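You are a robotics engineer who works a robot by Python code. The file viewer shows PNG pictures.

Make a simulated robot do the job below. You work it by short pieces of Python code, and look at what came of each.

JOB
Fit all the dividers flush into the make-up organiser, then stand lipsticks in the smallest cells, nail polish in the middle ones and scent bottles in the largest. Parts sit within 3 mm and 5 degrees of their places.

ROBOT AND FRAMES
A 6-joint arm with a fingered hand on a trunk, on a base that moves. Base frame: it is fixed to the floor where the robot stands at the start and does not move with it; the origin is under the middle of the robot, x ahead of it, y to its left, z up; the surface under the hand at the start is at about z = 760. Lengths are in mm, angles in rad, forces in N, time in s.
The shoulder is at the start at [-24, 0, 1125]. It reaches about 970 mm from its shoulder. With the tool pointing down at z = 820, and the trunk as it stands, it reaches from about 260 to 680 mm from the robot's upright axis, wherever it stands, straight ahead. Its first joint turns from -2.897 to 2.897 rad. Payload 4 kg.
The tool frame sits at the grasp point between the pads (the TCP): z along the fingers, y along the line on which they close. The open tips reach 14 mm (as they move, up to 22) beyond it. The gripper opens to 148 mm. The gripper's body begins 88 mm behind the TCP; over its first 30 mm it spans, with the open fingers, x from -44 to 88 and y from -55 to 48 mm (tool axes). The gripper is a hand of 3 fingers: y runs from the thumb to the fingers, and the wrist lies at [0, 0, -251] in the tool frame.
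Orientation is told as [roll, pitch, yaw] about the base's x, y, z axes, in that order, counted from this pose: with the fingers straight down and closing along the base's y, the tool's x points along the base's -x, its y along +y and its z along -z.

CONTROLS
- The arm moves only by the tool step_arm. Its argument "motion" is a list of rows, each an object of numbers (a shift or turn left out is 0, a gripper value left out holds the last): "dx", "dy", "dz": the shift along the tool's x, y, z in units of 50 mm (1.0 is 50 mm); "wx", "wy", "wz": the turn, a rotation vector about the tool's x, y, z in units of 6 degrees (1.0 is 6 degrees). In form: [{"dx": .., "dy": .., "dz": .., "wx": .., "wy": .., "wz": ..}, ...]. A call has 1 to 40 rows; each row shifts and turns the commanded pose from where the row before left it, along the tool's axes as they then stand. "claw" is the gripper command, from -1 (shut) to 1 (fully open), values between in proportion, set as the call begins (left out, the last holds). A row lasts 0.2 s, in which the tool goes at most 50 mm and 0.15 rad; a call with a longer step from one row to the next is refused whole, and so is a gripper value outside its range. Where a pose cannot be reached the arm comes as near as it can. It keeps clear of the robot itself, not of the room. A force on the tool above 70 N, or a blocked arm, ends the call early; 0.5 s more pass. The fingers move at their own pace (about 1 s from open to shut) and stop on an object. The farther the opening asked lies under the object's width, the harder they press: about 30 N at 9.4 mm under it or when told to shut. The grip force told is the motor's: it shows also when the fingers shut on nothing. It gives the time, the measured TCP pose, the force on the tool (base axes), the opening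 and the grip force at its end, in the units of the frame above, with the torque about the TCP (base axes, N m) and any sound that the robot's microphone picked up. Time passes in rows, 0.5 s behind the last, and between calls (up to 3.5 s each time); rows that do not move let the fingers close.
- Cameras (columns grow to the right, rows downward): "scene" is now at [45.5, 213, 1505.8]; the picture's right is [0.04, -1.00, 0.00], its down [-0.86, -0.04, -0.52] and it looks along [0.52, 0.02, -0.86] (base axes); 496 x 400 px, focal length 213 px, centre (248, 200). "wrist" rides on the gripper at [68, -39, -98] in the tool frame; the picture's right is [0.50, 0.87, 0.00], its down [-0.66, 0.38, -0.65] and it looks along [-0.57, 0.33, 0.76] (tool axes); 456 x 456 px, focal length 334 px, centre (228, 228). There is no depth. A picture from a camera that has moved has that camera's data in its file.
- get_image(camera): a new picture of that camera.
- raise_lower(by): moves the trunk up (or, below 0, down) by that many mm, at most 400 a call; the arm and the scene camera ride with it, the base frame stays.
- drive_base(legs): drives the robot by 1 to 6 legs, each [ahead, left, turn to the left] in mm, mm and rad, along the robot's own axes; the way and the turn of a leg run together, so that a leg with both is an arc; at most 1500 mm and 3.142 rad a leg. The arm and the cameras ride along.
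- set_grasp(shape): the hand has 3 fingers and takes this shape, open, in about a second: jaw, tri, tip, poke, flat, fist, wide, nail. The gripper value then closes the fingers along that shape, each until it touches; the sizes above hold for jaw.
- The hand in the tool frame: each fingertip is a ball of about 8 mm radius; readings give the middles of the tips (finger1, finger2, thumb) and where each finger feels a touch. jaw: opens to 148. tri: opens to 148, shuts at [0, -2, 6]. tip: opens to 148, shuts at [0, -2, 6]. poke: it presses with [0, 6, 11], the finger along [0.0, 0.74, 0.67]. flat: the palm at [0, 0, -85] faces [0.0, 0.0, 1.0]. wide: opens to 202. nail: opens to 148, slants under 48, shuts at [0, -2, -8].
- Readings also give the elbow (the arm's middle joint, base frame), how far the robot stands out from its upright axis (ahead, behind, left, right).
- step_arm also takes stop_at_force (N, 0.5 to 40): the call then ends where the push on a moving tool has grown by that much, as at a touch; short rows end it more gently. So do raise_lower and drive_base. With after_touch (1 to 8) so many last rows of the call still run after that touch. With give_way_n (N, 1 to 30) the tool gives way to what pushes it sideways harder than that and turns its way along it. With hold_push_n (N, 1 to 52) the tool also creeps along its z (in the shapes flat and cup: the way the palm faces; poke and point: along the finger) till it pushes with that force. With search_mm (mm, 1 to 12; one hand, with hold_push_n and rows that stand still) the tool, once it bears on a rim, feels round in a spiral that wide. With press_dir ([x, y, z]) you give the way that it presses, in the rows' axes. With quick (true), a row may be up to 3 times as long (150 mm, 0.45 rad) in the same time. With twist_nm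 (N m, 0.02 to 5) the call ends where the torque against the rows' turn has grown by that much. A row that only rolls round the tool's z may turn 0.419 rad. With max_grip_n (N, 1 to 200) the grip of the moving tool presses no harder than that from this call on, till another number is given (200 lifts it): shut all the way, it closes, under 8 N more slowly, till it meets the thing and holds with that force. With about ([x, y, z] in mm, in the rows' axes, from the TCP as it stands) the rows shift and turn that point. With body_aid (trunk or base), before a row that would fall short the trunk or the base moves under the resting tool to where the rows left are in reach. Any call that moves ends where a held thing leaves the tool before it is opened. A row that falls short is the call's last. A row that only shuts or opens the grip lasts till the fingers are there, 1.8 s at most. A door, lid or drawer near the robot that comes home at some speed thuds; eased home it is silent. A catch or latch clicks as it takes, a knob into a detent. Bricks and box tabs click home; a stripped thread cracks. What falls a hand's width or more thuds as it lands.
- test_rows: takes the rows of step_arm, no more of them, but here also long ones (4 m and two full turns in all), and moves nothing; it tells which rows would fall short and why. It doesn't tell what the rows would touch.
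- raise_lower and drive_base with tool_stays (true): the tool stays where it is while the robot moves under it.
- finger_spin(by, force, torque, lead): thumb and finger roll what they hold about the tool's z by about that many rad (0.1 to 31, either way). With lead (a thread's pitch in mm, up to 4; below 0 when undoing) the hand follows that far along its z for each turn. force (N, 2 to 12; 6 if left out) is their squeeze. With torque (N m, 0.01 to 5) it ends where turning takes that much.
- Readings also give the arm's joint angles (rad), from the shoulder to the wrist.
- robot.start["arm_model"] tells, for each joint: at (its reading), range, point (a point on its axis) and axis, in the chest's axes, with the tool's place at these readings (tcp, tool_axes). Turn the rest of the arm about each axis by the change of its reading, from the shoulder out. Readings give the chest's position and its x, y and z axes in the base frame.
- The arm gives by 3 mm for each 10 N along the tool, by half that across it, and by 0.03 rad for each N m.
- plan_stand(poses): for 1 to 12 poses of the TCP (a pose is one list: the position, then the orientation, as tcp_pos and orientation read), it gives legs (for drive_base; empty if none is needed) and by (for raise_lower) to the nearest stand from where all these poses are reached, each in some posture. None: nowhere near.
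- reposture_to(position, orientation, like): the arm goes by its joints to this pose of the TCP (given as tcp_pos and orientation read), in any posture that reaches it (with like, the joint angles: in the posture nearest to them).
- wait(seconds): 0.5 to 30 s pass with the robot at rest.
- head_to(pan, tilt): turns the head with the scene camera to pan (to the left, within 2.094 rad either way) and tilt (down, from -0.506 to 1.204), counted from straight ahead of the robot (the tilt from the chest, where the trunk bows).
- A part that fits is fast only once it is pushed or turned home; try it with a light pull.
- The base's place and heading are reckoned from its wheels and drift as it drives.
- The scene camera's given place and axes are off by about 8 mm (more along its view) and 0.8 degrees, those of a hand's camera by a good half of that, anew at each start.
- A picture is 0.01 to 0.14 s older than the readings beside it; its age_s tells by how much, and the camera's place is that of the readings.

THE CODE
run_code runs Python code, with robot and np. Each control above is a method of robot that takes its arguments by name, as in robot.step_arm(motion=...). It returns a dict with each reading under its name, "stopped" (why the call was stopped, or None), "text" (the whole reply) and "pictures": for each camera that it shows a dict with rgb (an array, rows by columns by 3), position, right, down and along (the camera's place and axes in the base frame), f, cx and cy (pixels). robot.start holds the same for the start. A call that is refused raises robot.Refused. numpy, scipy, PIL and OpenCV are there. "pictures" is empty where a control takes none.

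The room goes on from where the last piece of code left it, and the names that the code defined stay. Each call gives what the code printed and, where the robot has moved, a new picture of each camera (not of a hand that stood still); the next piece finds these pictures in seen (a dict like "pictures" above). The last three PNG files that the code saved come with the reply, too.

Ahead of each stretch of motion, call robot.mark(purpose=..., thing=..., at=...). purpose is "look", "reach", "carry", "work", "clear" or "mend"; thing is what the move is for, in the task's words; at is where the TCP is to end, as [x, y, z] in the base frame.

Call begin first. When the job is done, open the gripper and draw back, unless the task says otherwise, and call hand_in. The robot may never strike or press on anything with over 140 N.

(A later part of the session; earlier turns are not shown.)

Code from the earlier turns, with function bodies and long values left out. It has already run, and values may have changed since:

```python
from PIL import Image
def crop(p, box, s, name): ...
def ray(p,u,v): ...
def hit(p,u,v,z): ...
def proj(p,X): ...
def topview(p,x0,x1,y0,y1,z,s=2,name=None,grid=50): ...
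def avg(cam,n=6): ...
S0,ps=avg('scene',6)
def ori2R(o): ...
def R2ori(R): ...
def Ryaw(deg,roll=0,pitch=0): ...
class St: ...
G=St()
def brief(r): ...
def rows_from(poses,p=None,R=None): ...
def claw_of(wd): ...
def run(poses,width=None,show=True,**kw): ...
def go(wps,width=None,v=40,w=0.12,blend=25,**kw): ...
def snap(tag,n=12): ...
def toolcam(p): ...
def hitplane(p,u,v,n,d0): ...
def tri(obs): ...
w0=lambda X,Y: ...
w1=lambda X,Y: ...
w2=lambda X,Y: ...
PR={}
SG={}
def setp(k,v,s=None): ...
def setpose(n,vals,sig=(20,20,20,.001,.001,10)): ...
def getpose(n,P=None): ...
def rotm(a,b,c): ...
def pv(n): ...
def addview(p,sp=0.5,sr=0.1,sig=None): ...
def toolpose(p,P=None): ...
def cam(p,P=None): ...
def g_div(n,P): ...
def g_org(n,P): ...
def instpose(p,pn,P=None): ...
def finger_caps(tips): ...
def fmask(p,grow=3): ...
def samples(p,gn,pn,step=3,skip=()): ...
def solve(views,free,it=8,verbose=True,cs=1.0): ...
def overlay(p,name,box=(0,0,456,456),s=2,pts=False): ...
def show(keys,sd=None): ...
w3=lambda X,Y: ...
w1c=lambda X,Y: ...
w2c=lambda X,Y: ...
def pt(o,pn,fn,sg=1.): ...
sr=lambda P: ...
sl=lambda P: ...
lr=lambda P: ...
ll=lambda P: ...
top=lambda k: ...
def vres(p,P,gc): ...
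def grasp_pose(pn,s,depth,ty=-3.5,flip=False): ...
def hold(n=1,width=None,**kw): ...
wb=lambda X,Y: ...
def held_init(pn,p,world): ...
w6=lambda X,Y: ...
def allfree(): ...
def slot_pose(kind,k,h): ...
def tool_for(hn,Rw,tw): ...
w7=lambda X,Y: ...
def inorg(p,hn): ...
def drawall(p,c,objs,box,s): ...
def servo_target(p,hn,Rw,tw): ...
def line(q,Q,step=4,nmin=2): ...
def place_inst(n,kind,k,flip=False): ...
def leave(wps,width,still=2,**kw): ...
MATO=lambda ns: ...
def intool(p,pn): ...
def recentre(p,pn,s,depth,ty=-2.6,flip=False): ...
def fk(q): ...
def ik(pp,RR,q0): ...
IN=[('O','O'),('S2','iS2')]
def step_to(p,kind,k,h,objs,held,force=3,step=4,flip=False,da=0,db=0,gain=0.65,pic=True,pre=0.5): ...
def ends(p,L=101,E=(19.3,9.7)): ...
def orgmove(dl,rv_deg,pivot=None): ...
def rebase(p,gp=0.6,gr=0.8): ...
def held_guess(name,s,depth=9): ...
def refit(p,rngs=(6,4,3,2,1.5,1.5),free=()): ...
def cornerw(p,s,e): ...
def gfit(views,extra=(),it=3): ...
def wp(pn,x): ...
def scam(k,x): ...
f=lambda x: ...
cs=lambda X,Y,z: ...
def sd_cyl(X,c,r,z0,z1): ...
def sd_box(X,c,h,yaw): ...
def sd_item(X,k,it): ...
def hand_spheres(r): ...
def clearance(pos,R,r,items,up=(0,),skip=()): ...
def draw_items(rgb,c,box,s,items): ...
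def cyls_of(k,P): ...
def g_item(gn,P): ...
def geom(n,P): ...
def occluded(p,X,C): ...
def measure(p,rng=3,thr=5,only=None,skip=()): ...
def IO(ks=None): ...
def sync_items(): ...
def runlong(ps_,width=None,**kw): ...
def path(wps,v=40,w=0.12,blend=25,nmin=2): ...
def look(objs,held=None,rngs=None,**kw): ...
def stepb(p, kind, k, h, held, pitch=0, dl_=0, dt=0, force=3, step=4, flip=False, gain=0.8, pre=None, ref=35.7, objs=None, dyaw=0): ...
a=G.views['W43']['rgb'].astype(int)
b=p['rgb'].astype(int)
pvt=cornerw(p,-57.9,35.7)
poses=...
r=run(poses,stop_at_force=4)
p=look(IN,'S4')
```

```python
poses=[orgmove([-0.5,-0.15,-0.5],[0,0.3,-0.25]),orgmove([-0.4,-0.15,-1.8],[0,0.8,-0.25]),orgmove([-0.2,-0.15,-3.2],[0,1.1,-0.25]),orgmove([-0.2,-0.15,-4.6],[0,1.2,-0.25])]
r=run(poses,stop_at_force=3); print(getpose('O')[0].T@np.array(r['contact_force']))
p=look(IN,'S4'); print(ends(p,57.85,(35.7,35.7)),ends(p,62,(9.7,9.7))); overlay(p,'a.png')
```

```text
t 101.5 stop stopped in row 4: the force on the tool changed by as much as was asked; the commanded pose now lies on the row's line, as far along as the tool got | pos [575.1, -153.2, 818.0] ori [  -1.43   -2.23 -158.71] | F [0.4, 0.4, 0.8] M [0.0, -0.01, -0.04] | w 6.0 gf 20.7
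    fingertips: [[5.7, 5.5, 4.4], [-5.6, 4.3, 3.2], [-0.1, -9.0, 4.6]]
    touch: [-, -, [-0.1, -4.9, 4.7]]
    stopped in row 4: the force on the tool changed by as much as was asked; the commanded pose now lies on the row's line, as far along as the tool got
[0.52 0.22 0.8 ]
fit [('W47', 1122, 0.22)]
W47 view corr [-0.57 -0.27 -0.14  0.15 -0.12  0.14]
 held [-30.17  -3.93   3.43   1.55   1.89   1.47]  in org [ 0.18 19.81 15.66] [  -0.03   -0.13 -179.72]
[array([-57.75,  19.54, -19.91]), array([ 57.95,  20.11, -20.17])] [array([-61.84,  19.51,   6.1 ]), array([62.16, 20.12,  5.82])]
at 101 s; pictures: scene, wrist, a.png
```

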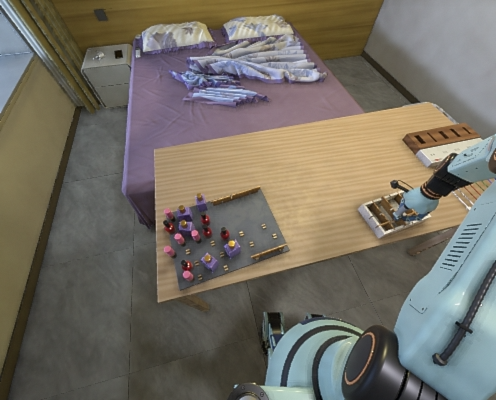

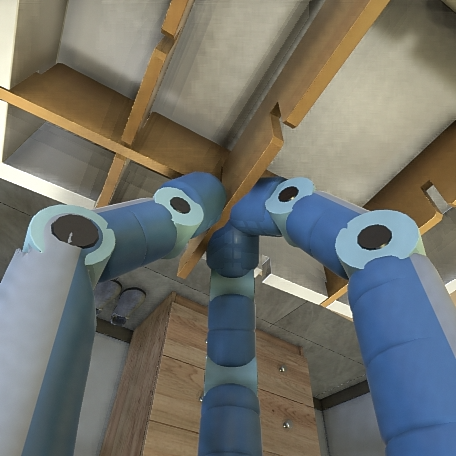

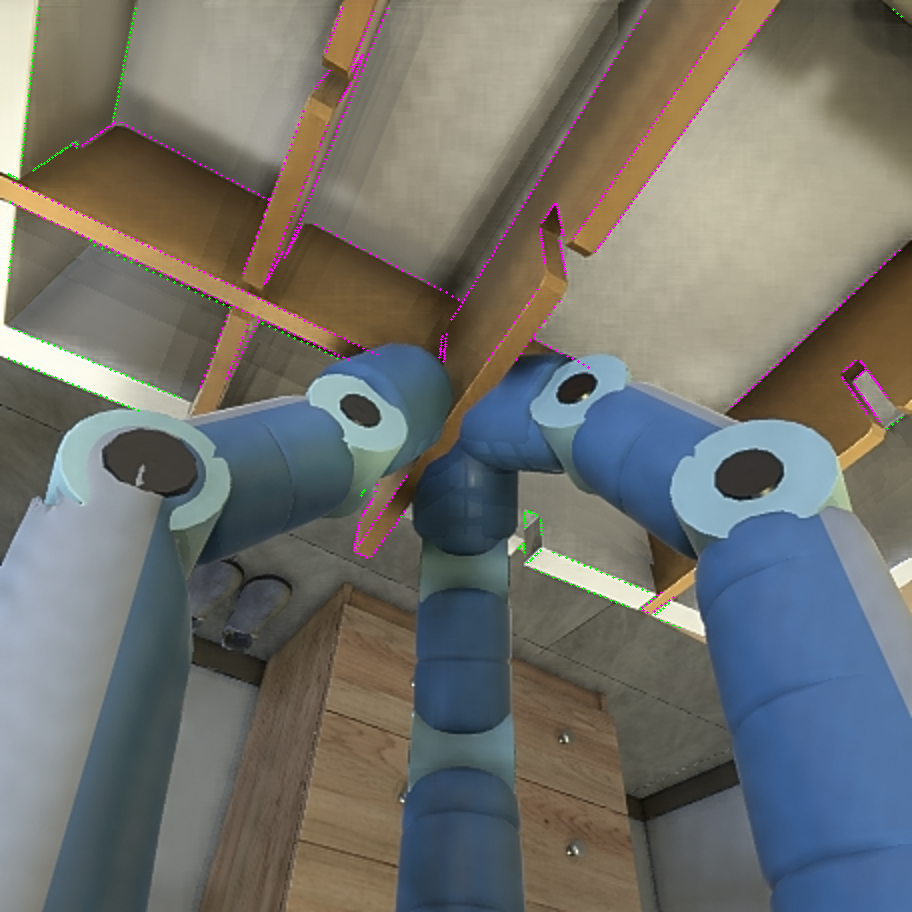

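```python
robot.mark(purpose='mend',thing='short divider (corner snagged on the far wall)',at=G.p.round().tolist())
poses=[orgmove([0,0.15,1.6],[0,0,-0.15]),orgmove([-0.4,0.2,1.8],[0,0,-0.2]),orgmove([-0.3,0.2,1.2],[0,0.6,-0.2]),orgmove([-0.1,0.2,0.4],[0,1.2,-0.2]),orgmove([0,0.2,0.1],[0,1.4,-0.2])]
r=run(poses,stop_at_force=4); print(getpose('O')[0].T@np.array(r['contact_force']))
p=look(IN,'S4'); print(ends(p,57.85,(35.7,35.7)),ends(p,62,(9.7,9.7))); overlay(p,'a.png')
```

```text
t 102.8 stop None | pos [574.6, -152.5, 818.2] ori [  -1.6    -3.84 -159.17] | F [0.8, -0.1, -0.3] M [0.04, -0.04, 0.0] | w 6.0 gf 20.0
    fingertips: [[5.7, 5.5, 4.4], [-5.6, 4.3, 3.2], [-0.1, -9.0, 4.6]]
    touch: [-, -, [0.4, -5.1, 5.3]]
[ 0.7 -0.4 -0.3]
fit [('W48', 1080, 0.19)]
W48 view corr [-0.29 -0.47  0.44  0.06  0.01  0.14]
 held [-30.2   -4.3    3.91   1.86   2.42   2.02]  in org [ 1.17 20.74 15.59] [   0.11   -1.4  -179.68]
[array([-57.53,  20.34, -18.69]), array([ 58.13,  20.99, -21.52])] [array([-61.05,  20.37,   7.41]), array([62.91, 21.07,  4.37])]
at 103 s; pictures: scene, wrist, a.png
```

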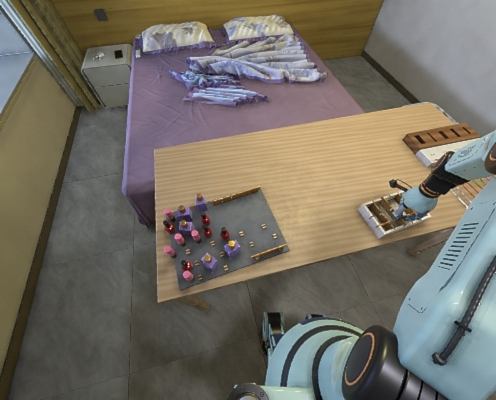

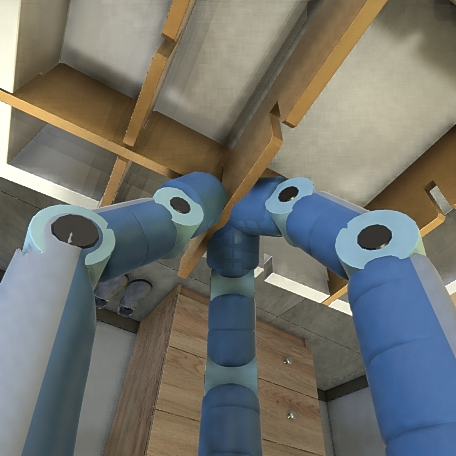

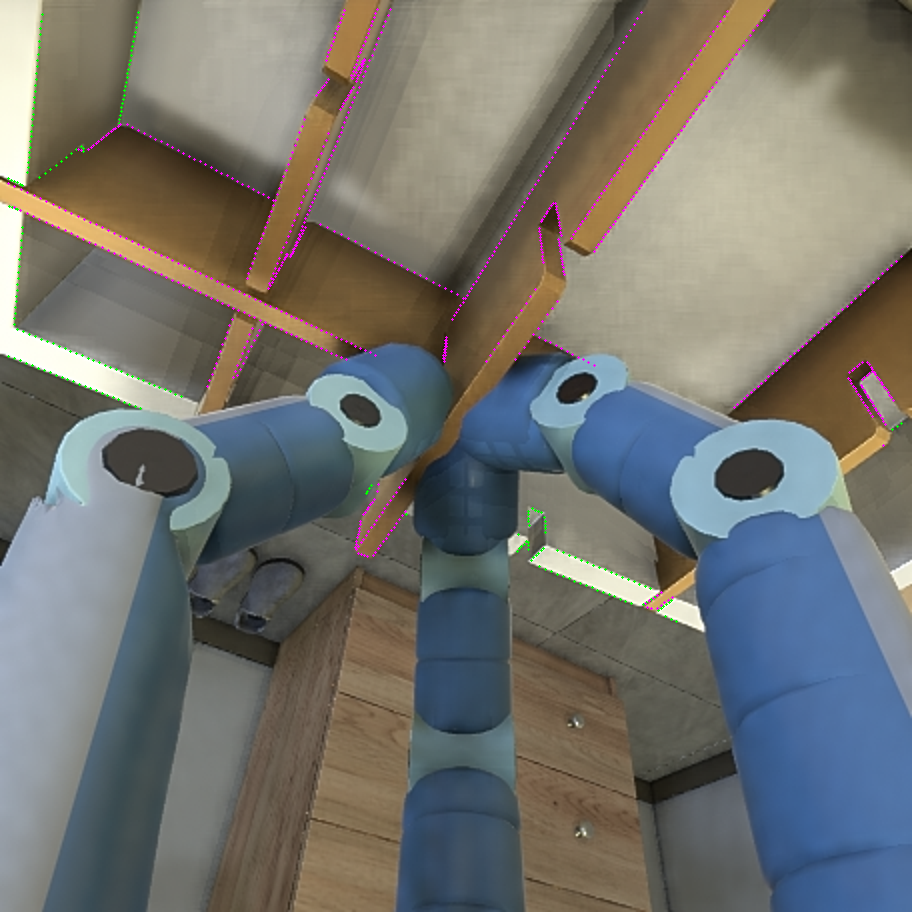

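```python
r=robot.wait(seconds=1.5); print(r['text']); print(getpose('O')[0].T@np.array(r['contact_force']))
Sx,_=avg('scene',8); crop(Sx,(350,170,440,245),12,'c.png')
v=G.views['W36']; Image.fromarray(np.hstack([overlay(v,None,(185,70,235,180),10),np.array(Image.fromarray(v['rgb']).crop((185,70,235,180)).resize((500,1100),Image.BICUBIC))])).save('a.png')
crop(S0,(138,190,184,222),22,'b.png')
```

```text
t: 104.3
tcp_pos: [574.5, -152.5, 818.2]
orientation: [-0.028, -0.067, -2.778]
contact_force: [0.9, 0.6, 0.1]
mean force: [1.23, 0.24, 0.14]
moment: [-0.01, -0.04, 0.0]
width: 6.0
gripper_force: 19.5
shape: jaw
fingertips: [[5.7, 5.5, 4.4], [-4.3, 5.2, 3.1], [-0.1, -9.0, 4.6]]
touch: [-, -, [0.6, -4.7, 4.4]]
joint angles: [0.618, 0.824, 0.0, 1.55, 0.056, 0.721, 0.557]
elbow: [406.9, -0.3, 1316.6]
trunk travel left (down, up): [-275.0, 42.0]
robot x, y, heading: [157.1, 176.7, 0.006]
stands out: [501.0, 278.0, 332.0, 388.0]
chest position: [101.9, 172.3, 1129.3]
chest axes: [[0.9912, 0.0059, -0.1323], [-0.006, 1.0, 0.0], [0.1323, 0.0008, 0.9912]]
head pan, tilt: [0.042, 1.028]
[1.06 0.21 0.1 ]
at 104 s; pictures: scene, wrist, c.png, a.png, b.png
```

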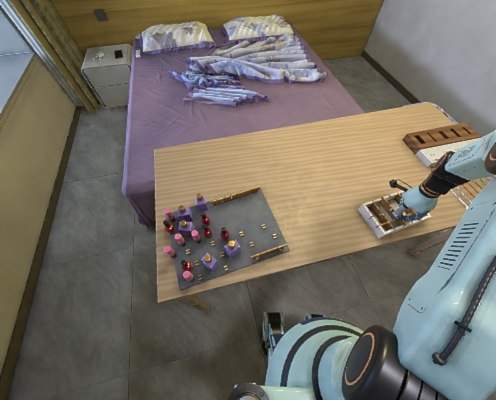

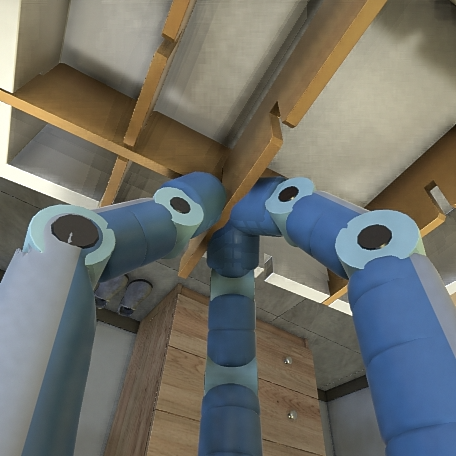

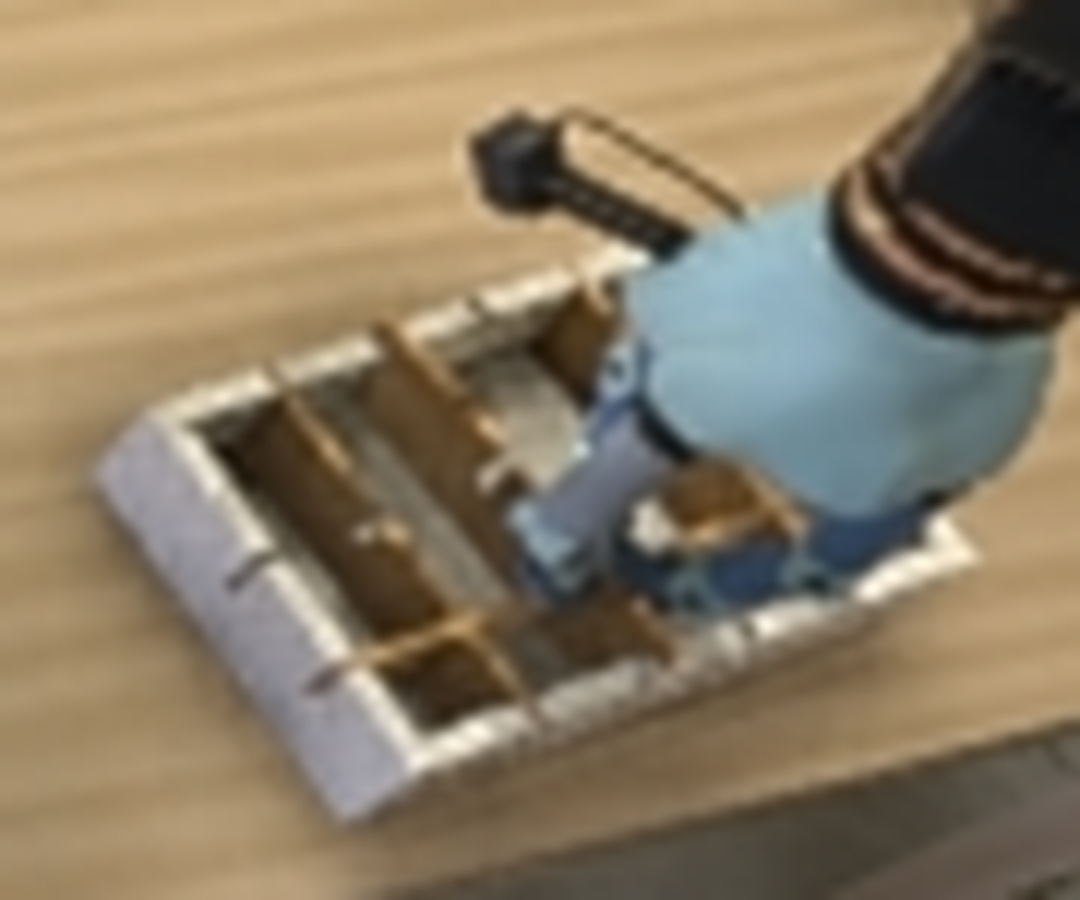

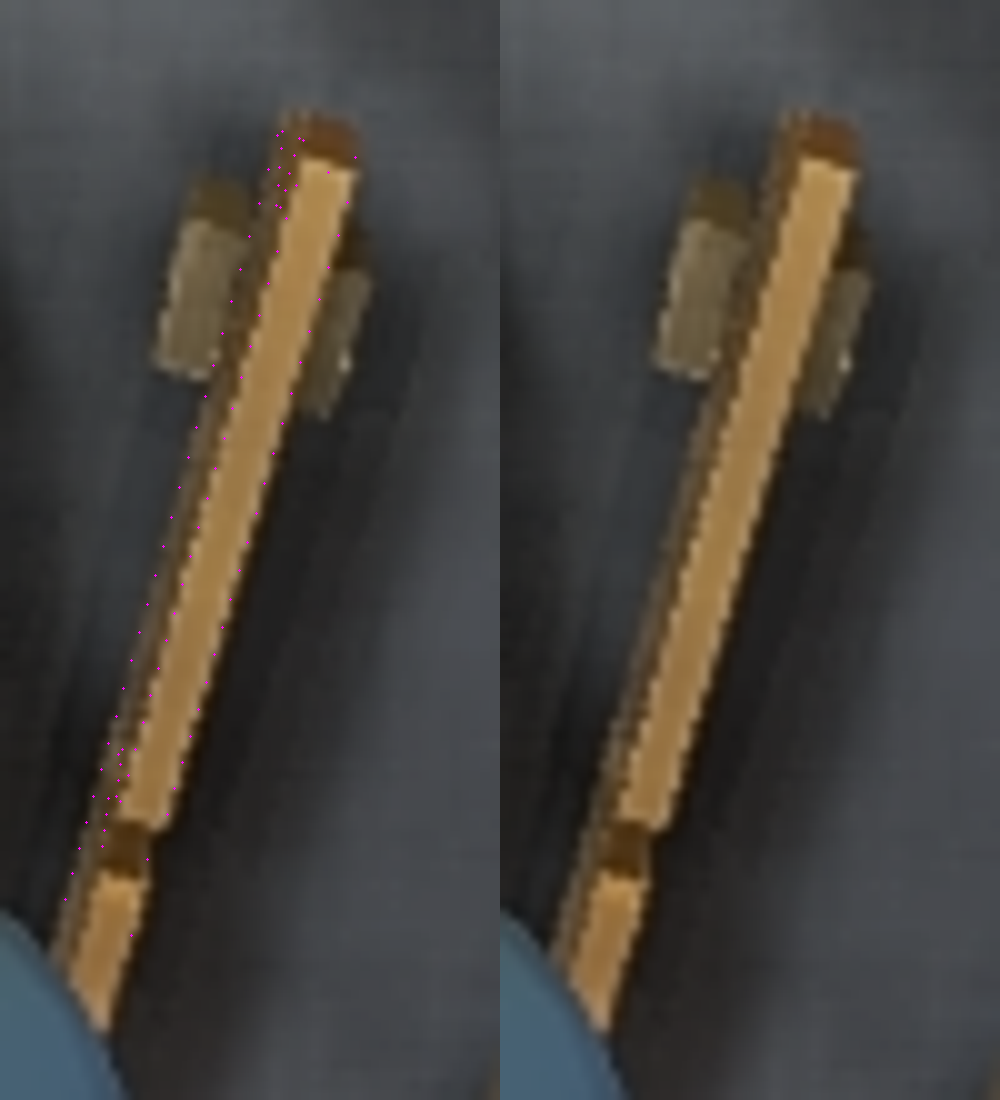

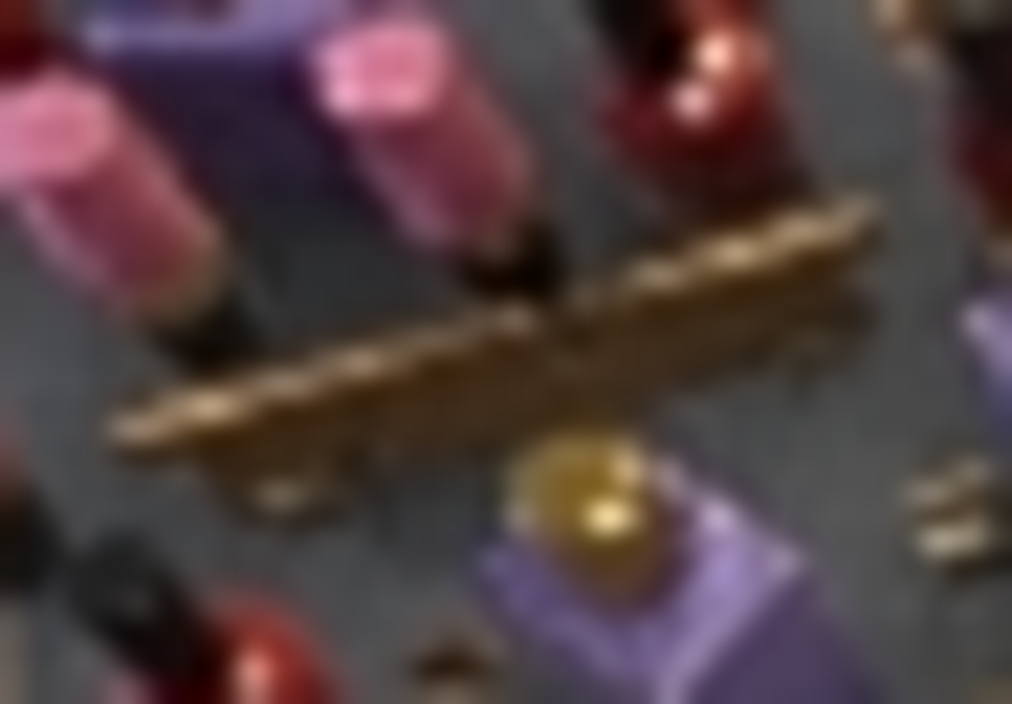

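```python
robot.mark(purpose='carry',thing='short divider (one slot up, one down)',at=G.p.round().tolist())
poses=[orgmove([0.3,-0.3,0],[0,-0.2,-0.15]),orgmove([0.3,-0.35,-0.2],[0,-0.3,-0.2])]
r=run(poses,stop_at_force=4); print(getpose('O')[0].T@np.array(r['contact_force']))
p=look(IN,'S4',free=['iA','iS2','iS3']); print(ends(p,57.85,(35.7,35.7)),ends(p,62,(9.7,9.7)),pv('iA')); overlay(p,'a.png')
```

```text
t 104.9 stop None | pos [574.5, -152.5, 818.2] ori [  -1.6    -3.84 -159.17] | F [1.2, 0.5, 0.4] M [0.0, -0.05, 0.0] | w 6.0 gf 19.8
    fingertips: [[5.7, 5.5, 4.4], [-4.3, 5.2, 3.1], [-0.1, -9.0, 4.6]]
    touch: [-, -, [-0.1, -5.5, 4.5]]
[1.3 0.  0.4]
fit [('W49', 1069, 0.1)]
W49 view corr [-0.13 -0.55  0.54  0.04  0.01  0.08]
 held [-30.16  -4.3    3.85   1.84   2.49   2.08]  in org [ 1.15 20.61 15.63] [   0.1    -1.33 -179.69]
[array([-57.51,  20.23, -18.72]), array([ 58.16,  20.85, -21.4 ])] [array([-61.06,  20.26,   7.37]), array([62.91, 20.92,  4.5 ])] [-30.37  -0.39   0.44   0.18  -0.13  89.96]
at 105 s; pictures: scene, wrist, a.png
```

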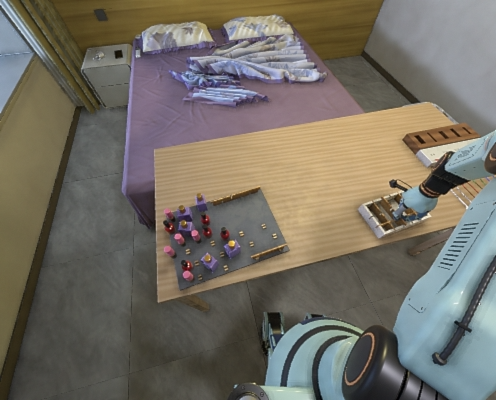

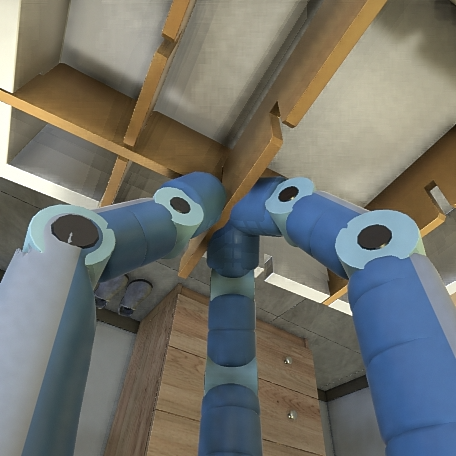

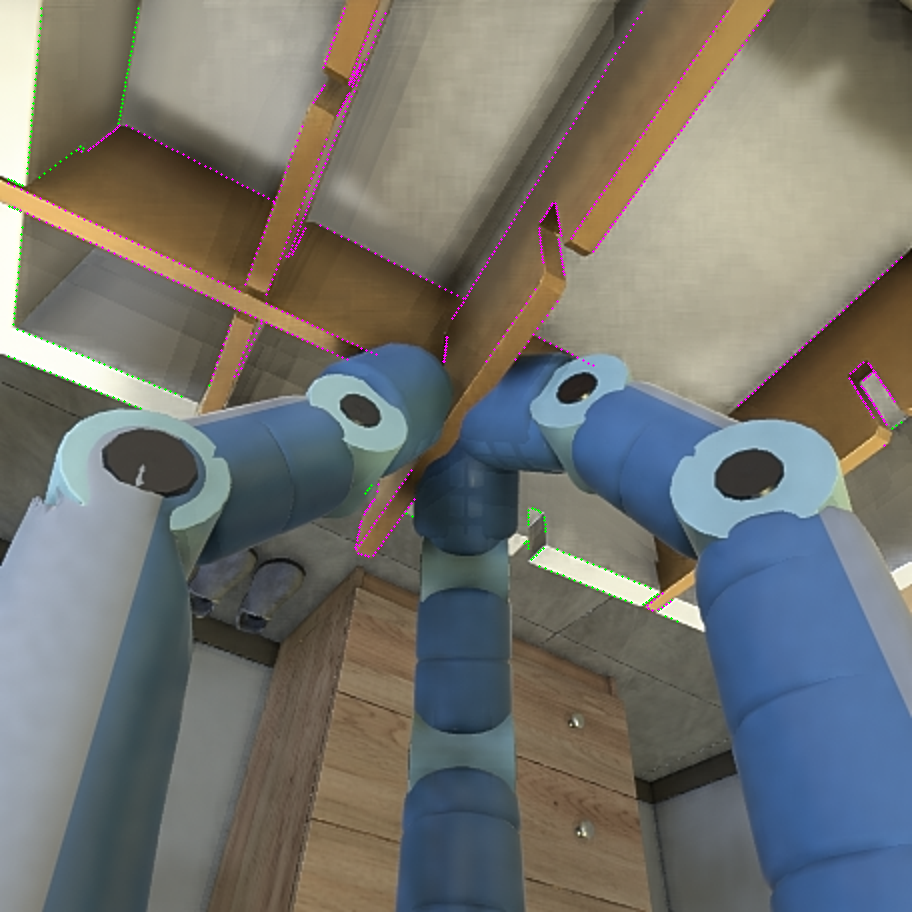

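```python
poses=[orgmove([0.3,-0.35,0],[0,-0.1,-0.15])]
r=run(poses,stop_at_force=4); print(getpose('O')[0].T@np.array(r['contact_force']))
p=look(IN,'S4',free=['iA','iS2','iS3']); print(ends(p,57.85,(35.7,35.7)),ends(p,62,(9.7,9.7)),pv('iA')); overlay(p,'a.png')
```

```text
t 105.3 stop None | pos [574.5, -152.5, 818.2] ori [  -1.6    -3.84 -159.17] | F [1.0, 0.1, -0.2] M [0.04, -0.06, 0.02] | w 6.0 gf 19.9
    fingertips: [[5.7, 5.5, 4.4], [-4.3, 5.2, 3.1], [-0.1, -9.0, 4.6]]
    touch: [-, -, [0.2, -4.6, 4.5]]
[ 0.96 -0.29 -0.2 ]
fit [('W50', 1070, 0.1)]
W50 view corr [-0.14 -0.56  0.54  0.05  0.01  0.07]
 held [-30.16  -4.31   3.91   1.85   2.52   2.09]  in org [ 1.15 20.62 15.69] [   0.1    -1.29 -179.69]
[array([-57.49,  20.24, -18.69]), array([ 58.18,  20.86, -21.3 ])] [array([-61.05,  20.26,   7.39]), array([62.92, 20.94,  4.6 ])] [-30.38  -0.39   0.44   0.17  -0.13  89.95]
at 105 s; pictures: scene, wrist, a.png
```

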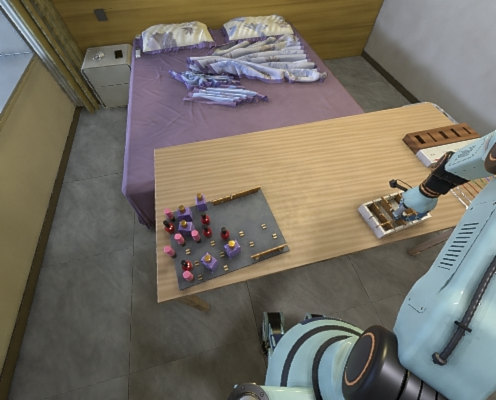

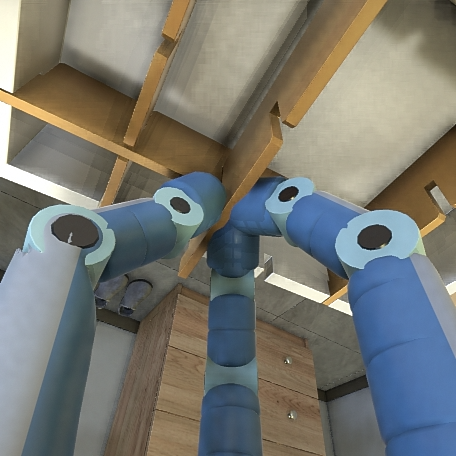

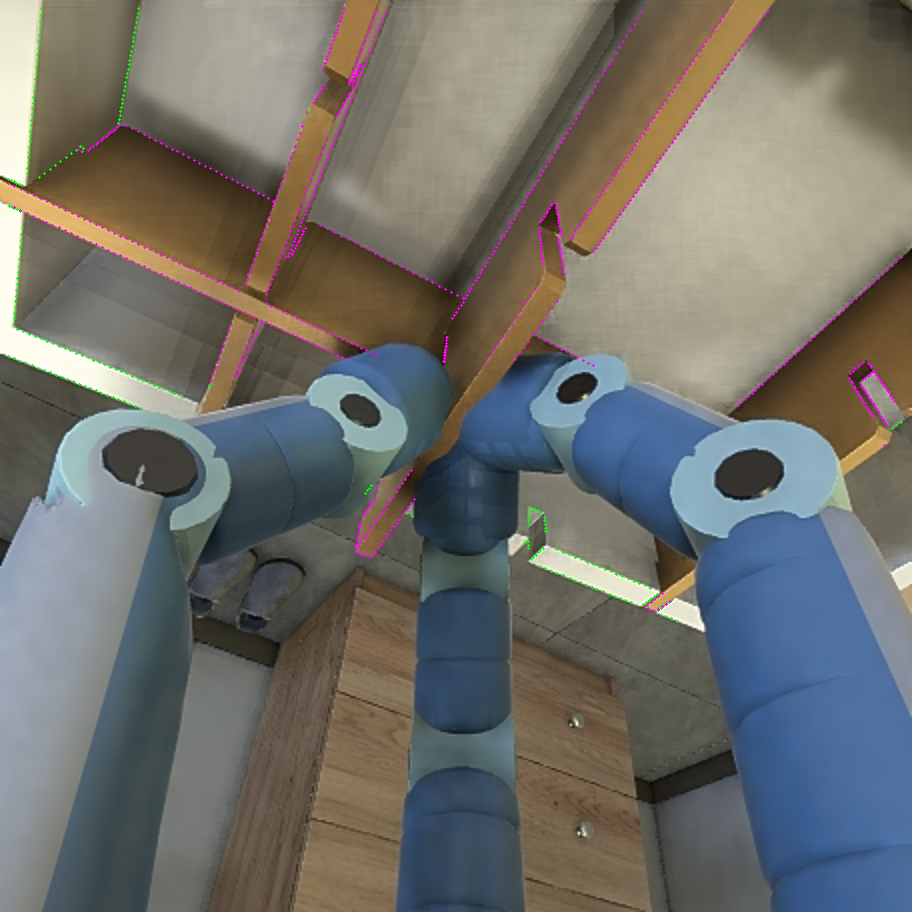

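```python
poses=[orgmove([0,0,2.2],[0,0,0]),orgmove([0,0,0],[0,0,0])]
r=run(poses,stop_at_force=4); print(getpose('O')[0].T@np.array(r['contact_force']))
p=look(IN,'S4',free=['iA','iS2','iS3']); print(ends(p,57.85,(35.7,35.7)),ends(p,62,(9.7,9.7)),pv('iA')); overlay(p,'a.png')
```

```text
t 106.2 stop None | pos [575.1, -153.4, 818.1] ori [  -1.6    -3.84 -159.17] | F [1.1, 0.0, 3.2] M [0.02, -0.01, 0.0] | w 6.0 gf 20.2
    fingertips: [[5.7, 5.5, 4.4], [-5.5, 4.5, 4.4], [-0.1, -9.0, 4.6]]
    touch: [-, -, [0.3, -4.8, 5.2]]
[ 1.02 -0.42  3.2 ]
fit [('W51', 1066, 0.11)]
W51 view corr [-0.02 -0.22  0.76  0.01  0.01  0.09]
 held [-30.23  -4.12   3.81   1.49   2.29   1.8 ]  in org [ 1.25 19.67 15.22] [  -0.26   -1.49 -179.97]
[array([-57.51,  19.8 , -18.96]), array([ 58.15,  19.86, -21.97])] [array([-60.98,  19.68,   7.14]), array([62.97, 19.74,  3.91])] [-30.18  -0.79   0.62   0.31  -0.17  89.95]
at 106 s; pictures: scene, wrist, a.png
```

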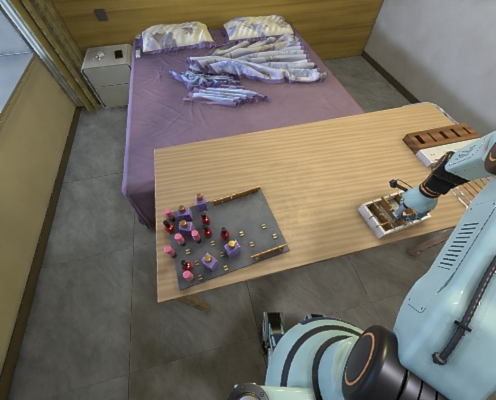

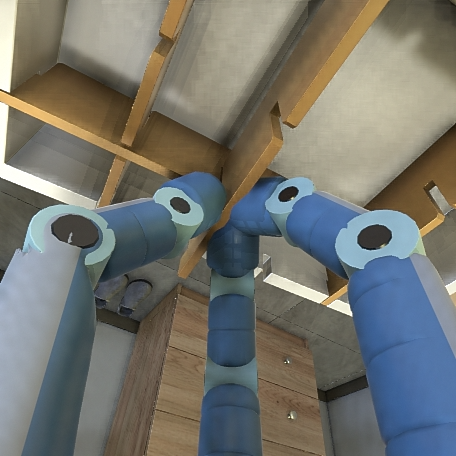

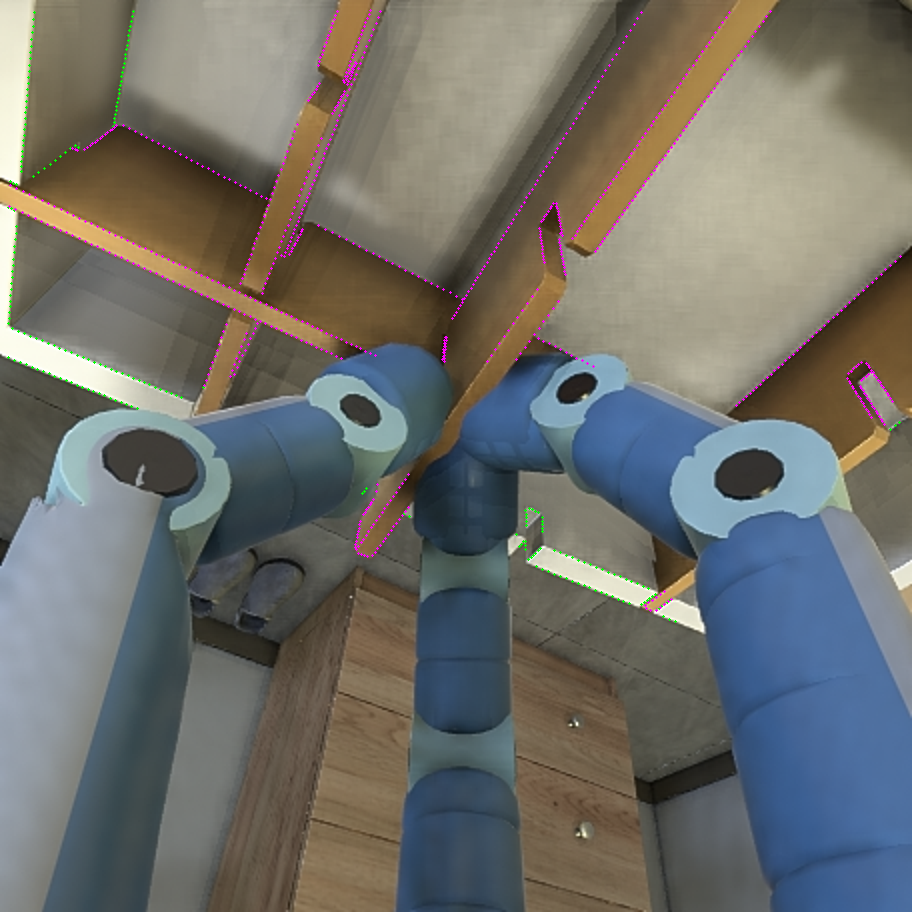

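```python
robot.mark(purpose='clear',thing='short divider',at=(G.p+[0,0,30]).round().tolist())
p0=G.p.copy()
leave([(p0+[0,0,30],G.R)],14,still=2)
place_inst('S4','S','b2')
for k in('x','y','z'): SG['iS4.'+k]=3
for k in('rx','ry','rz'): SG['iS4.'+k]=3
p=look(IN); overlay(p,'a.png')
Image.fromarray(drawall(p,cam(p),IN+[('S4','iS4')],(0,0,456,300),3)).save('b.png')
```

```text
t 108.4 stop None | pos [576.1, -153.1, 847.9] ori [  -1.6    -3.84 -159.17] | F [0.2, 0.0, -0.8] M [0.01, 0.03, 0.0] | w 14.3 gf 0.0
    fingertips: [[12.8, 7.9, 6.7], [-13.5, 8.1, 6.0], [0.7, -14.5, 5.6]]
fit [('W52', 921, 0.19)]
W52 view corr [-0.77  0.55 -0.22  0.02 -0.12  0.15]
at 108 s; pictures: scene, wrist, a.png, b.png
```

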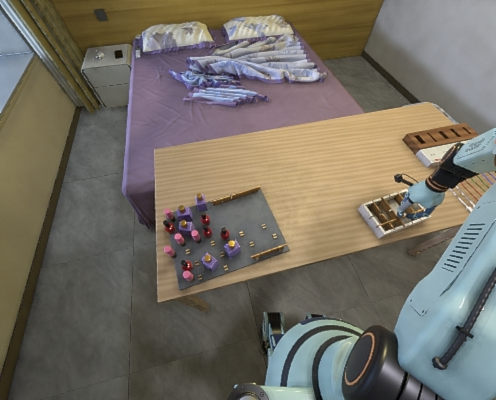

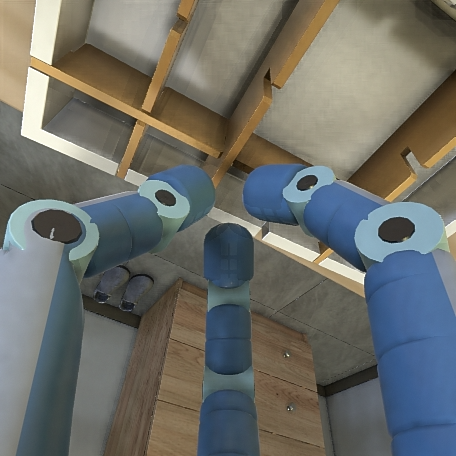

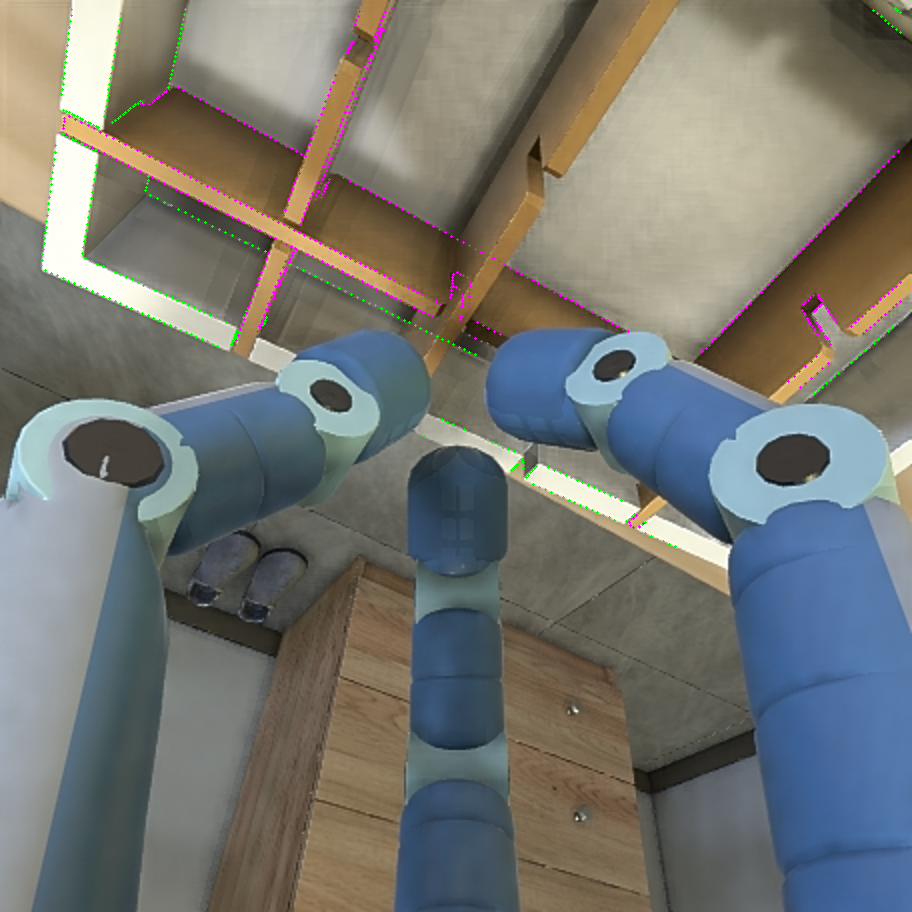

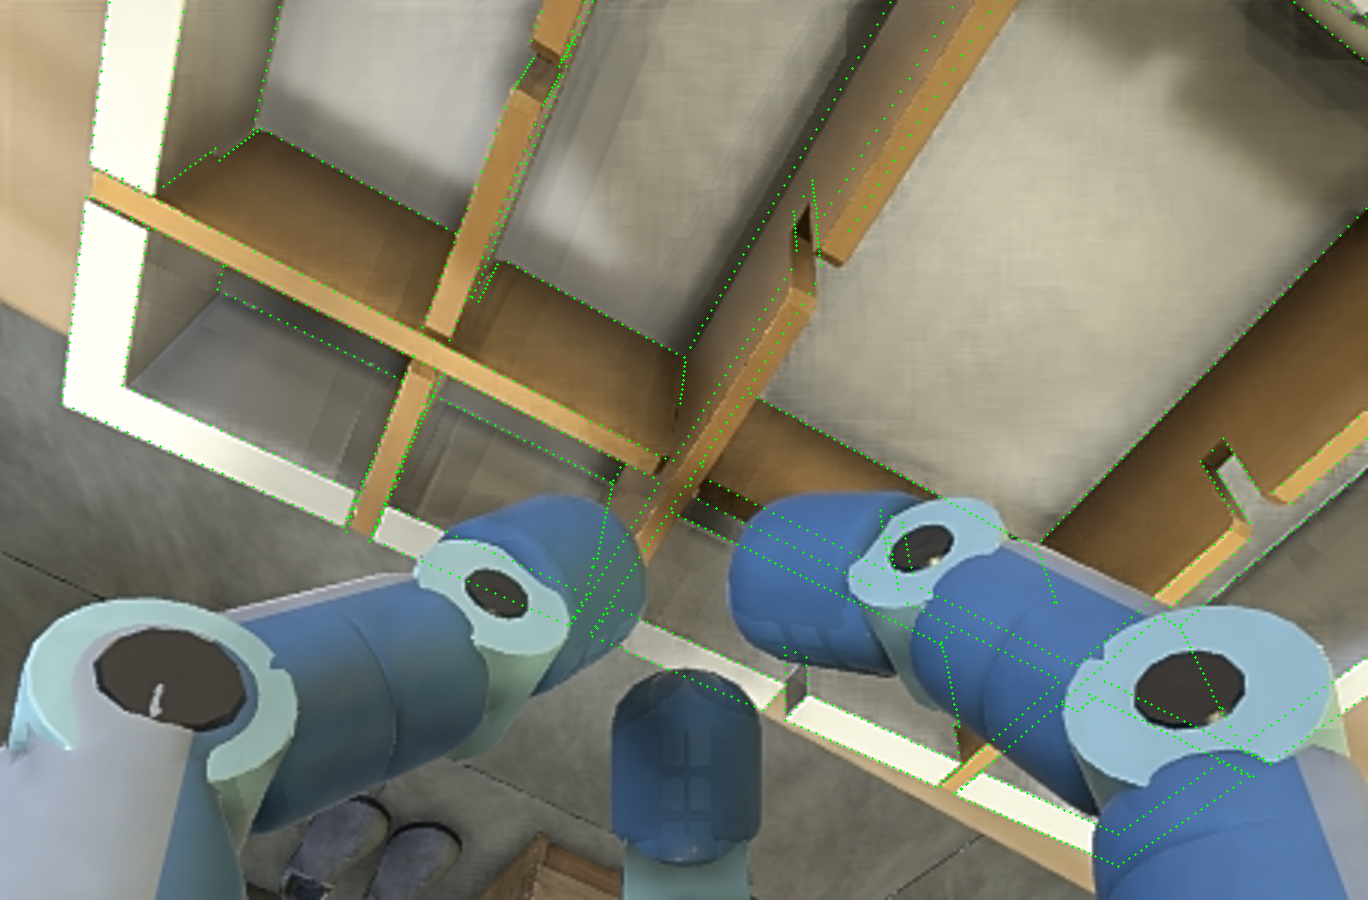

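```python
setpose('iS4',[-1,20,5,0,4,180],(3,3,5,3,5,3))
p['objs']=IN+[('S4','iS4')]
refit(p,(6,4,3,2,1.5,1.5),free=['iS4','iA','iS2','iS3']); print(pv('iS4'),pv('iA'))
def endsi(pn,L,e):
    R,t=getpose(pn); return [t+R@np.array([s*L,0,-e]) for s in (1,-1)]
print(endsi('iS4',62,9.7),endsi('iS4',57.85,35.7))
overlay(p,'a.png',(150,0,400,250),4)
Sx,_=avg('scene',8); crop(Sx,(350,170,440,245),12,'c.png')
```

```text
O 351 [0.13 0.27 0.44]
   iS2 188 [0.26 0.47 0.81]
   iA 243 [0.1  0.18 0.33]
   iS3 136 [0.09 0.17 0.27]
   iS4 219 [0.08 0.17 0.26]
[ -0.5   20.57   9.95  -0.52   2.93 180.32] [-30.25  -0.22   0.16   0.35   0.11  90.  ]
[array([-61.92,  20.31,  -2.91]), array([61.92, 21.  ,  3.43])] [array([-56.45,  20.57, -28.66]), array([ 59.1 ,  21.22, -22.74])]
at 108 s; pictures: a.png, c.png
```

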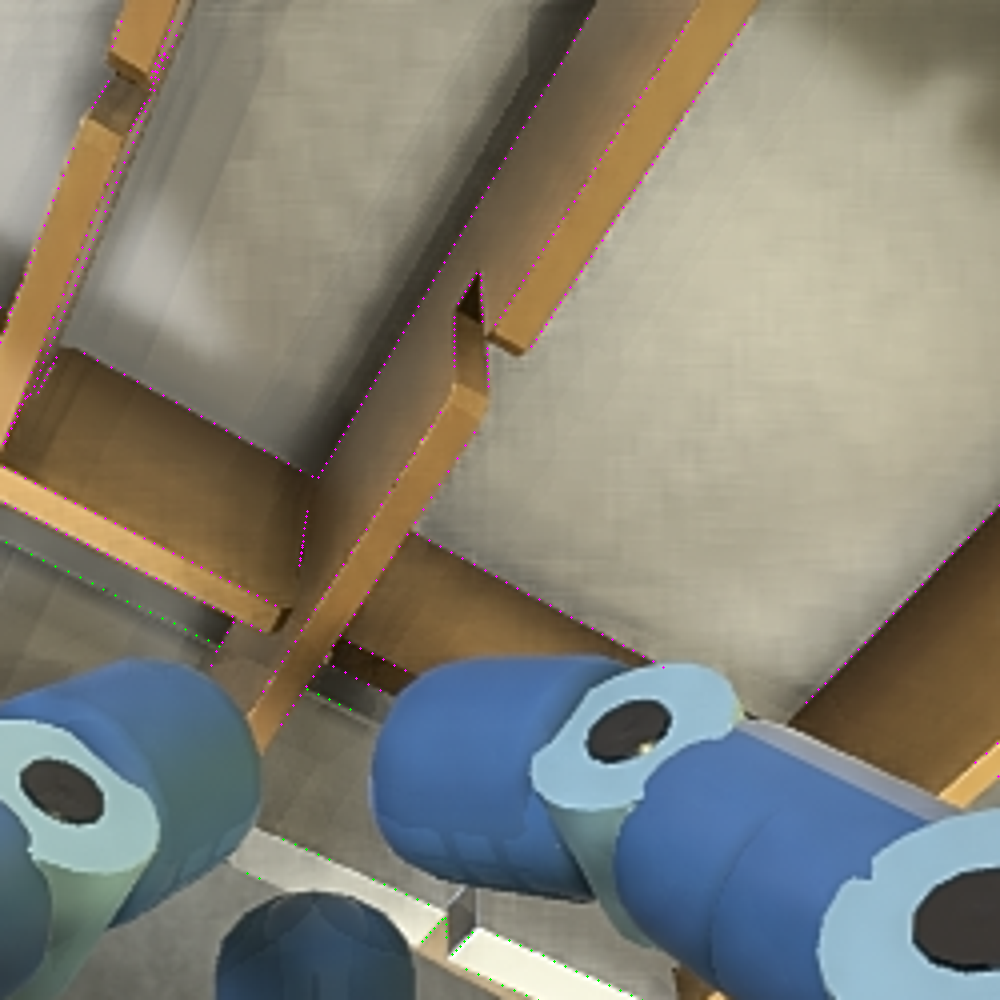

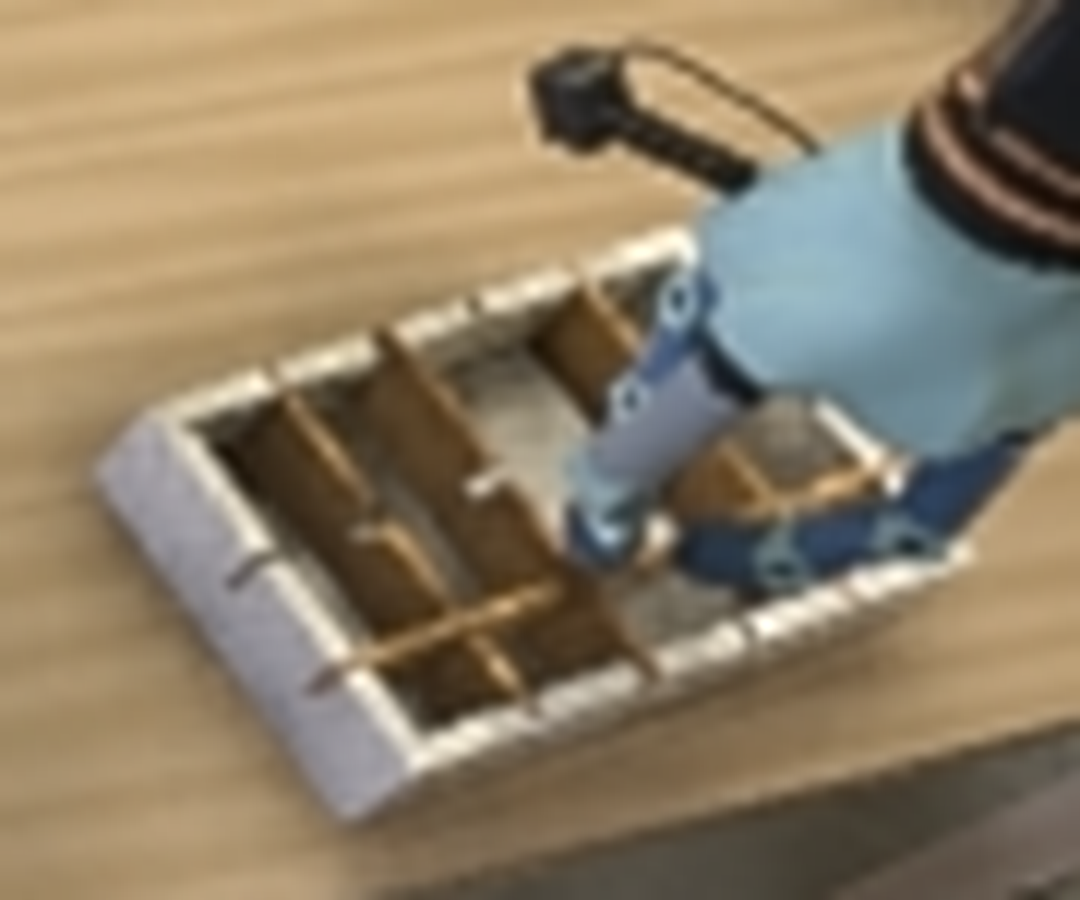

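```python
rebase(p)
Ro,to=getpose('O')
Rg=Ryaw(PR['O.rz']-180)
tg=to+Ro@np.array([28,20.5,12.0])-Rg@np.array([0,-3,-1.5])
robot.mark(purpose='mend',thing='short divider (far end not home)',at=tg.round().tolist())
go([(tg+[0,0,24],Rg)],width=22,v=25)
p=look(IN+[('S4','iS4')],free=['iS4']); print(pv('iS4'),endsi('iS4',62,9.7))
overlay(p,'a.png'); crop(p,(200,50,340,200),7,'b.png')
```

```text
t 110.0 stop None | pos [627.4, -130.3, 838.7] ori [  -0.06    0.23 -157.56] | F [-0.5, 0.7, -0.4] M [0.01, -0.04, -0.02] | w 23.1 gf 0.1
    fingertips: [[17.2, 9.5, 6.3], [-16.7, 9.6, 6.3], [-0.1, -19.5, 6.2]]
fit [('W53', 1379, 0.17)]
W53 view corr [-0.6  -0.59  0.78  0.17  0.11 -0.03]
[ -0.04  20.72  10.12  -0.37   3.85 180.66] [array([-61.24,  20.08,  -3.72]), array([62.47, 21.5 ,  4.6 ])]
at 110 s; pictures: scene, wrist, a.png, b.png
```

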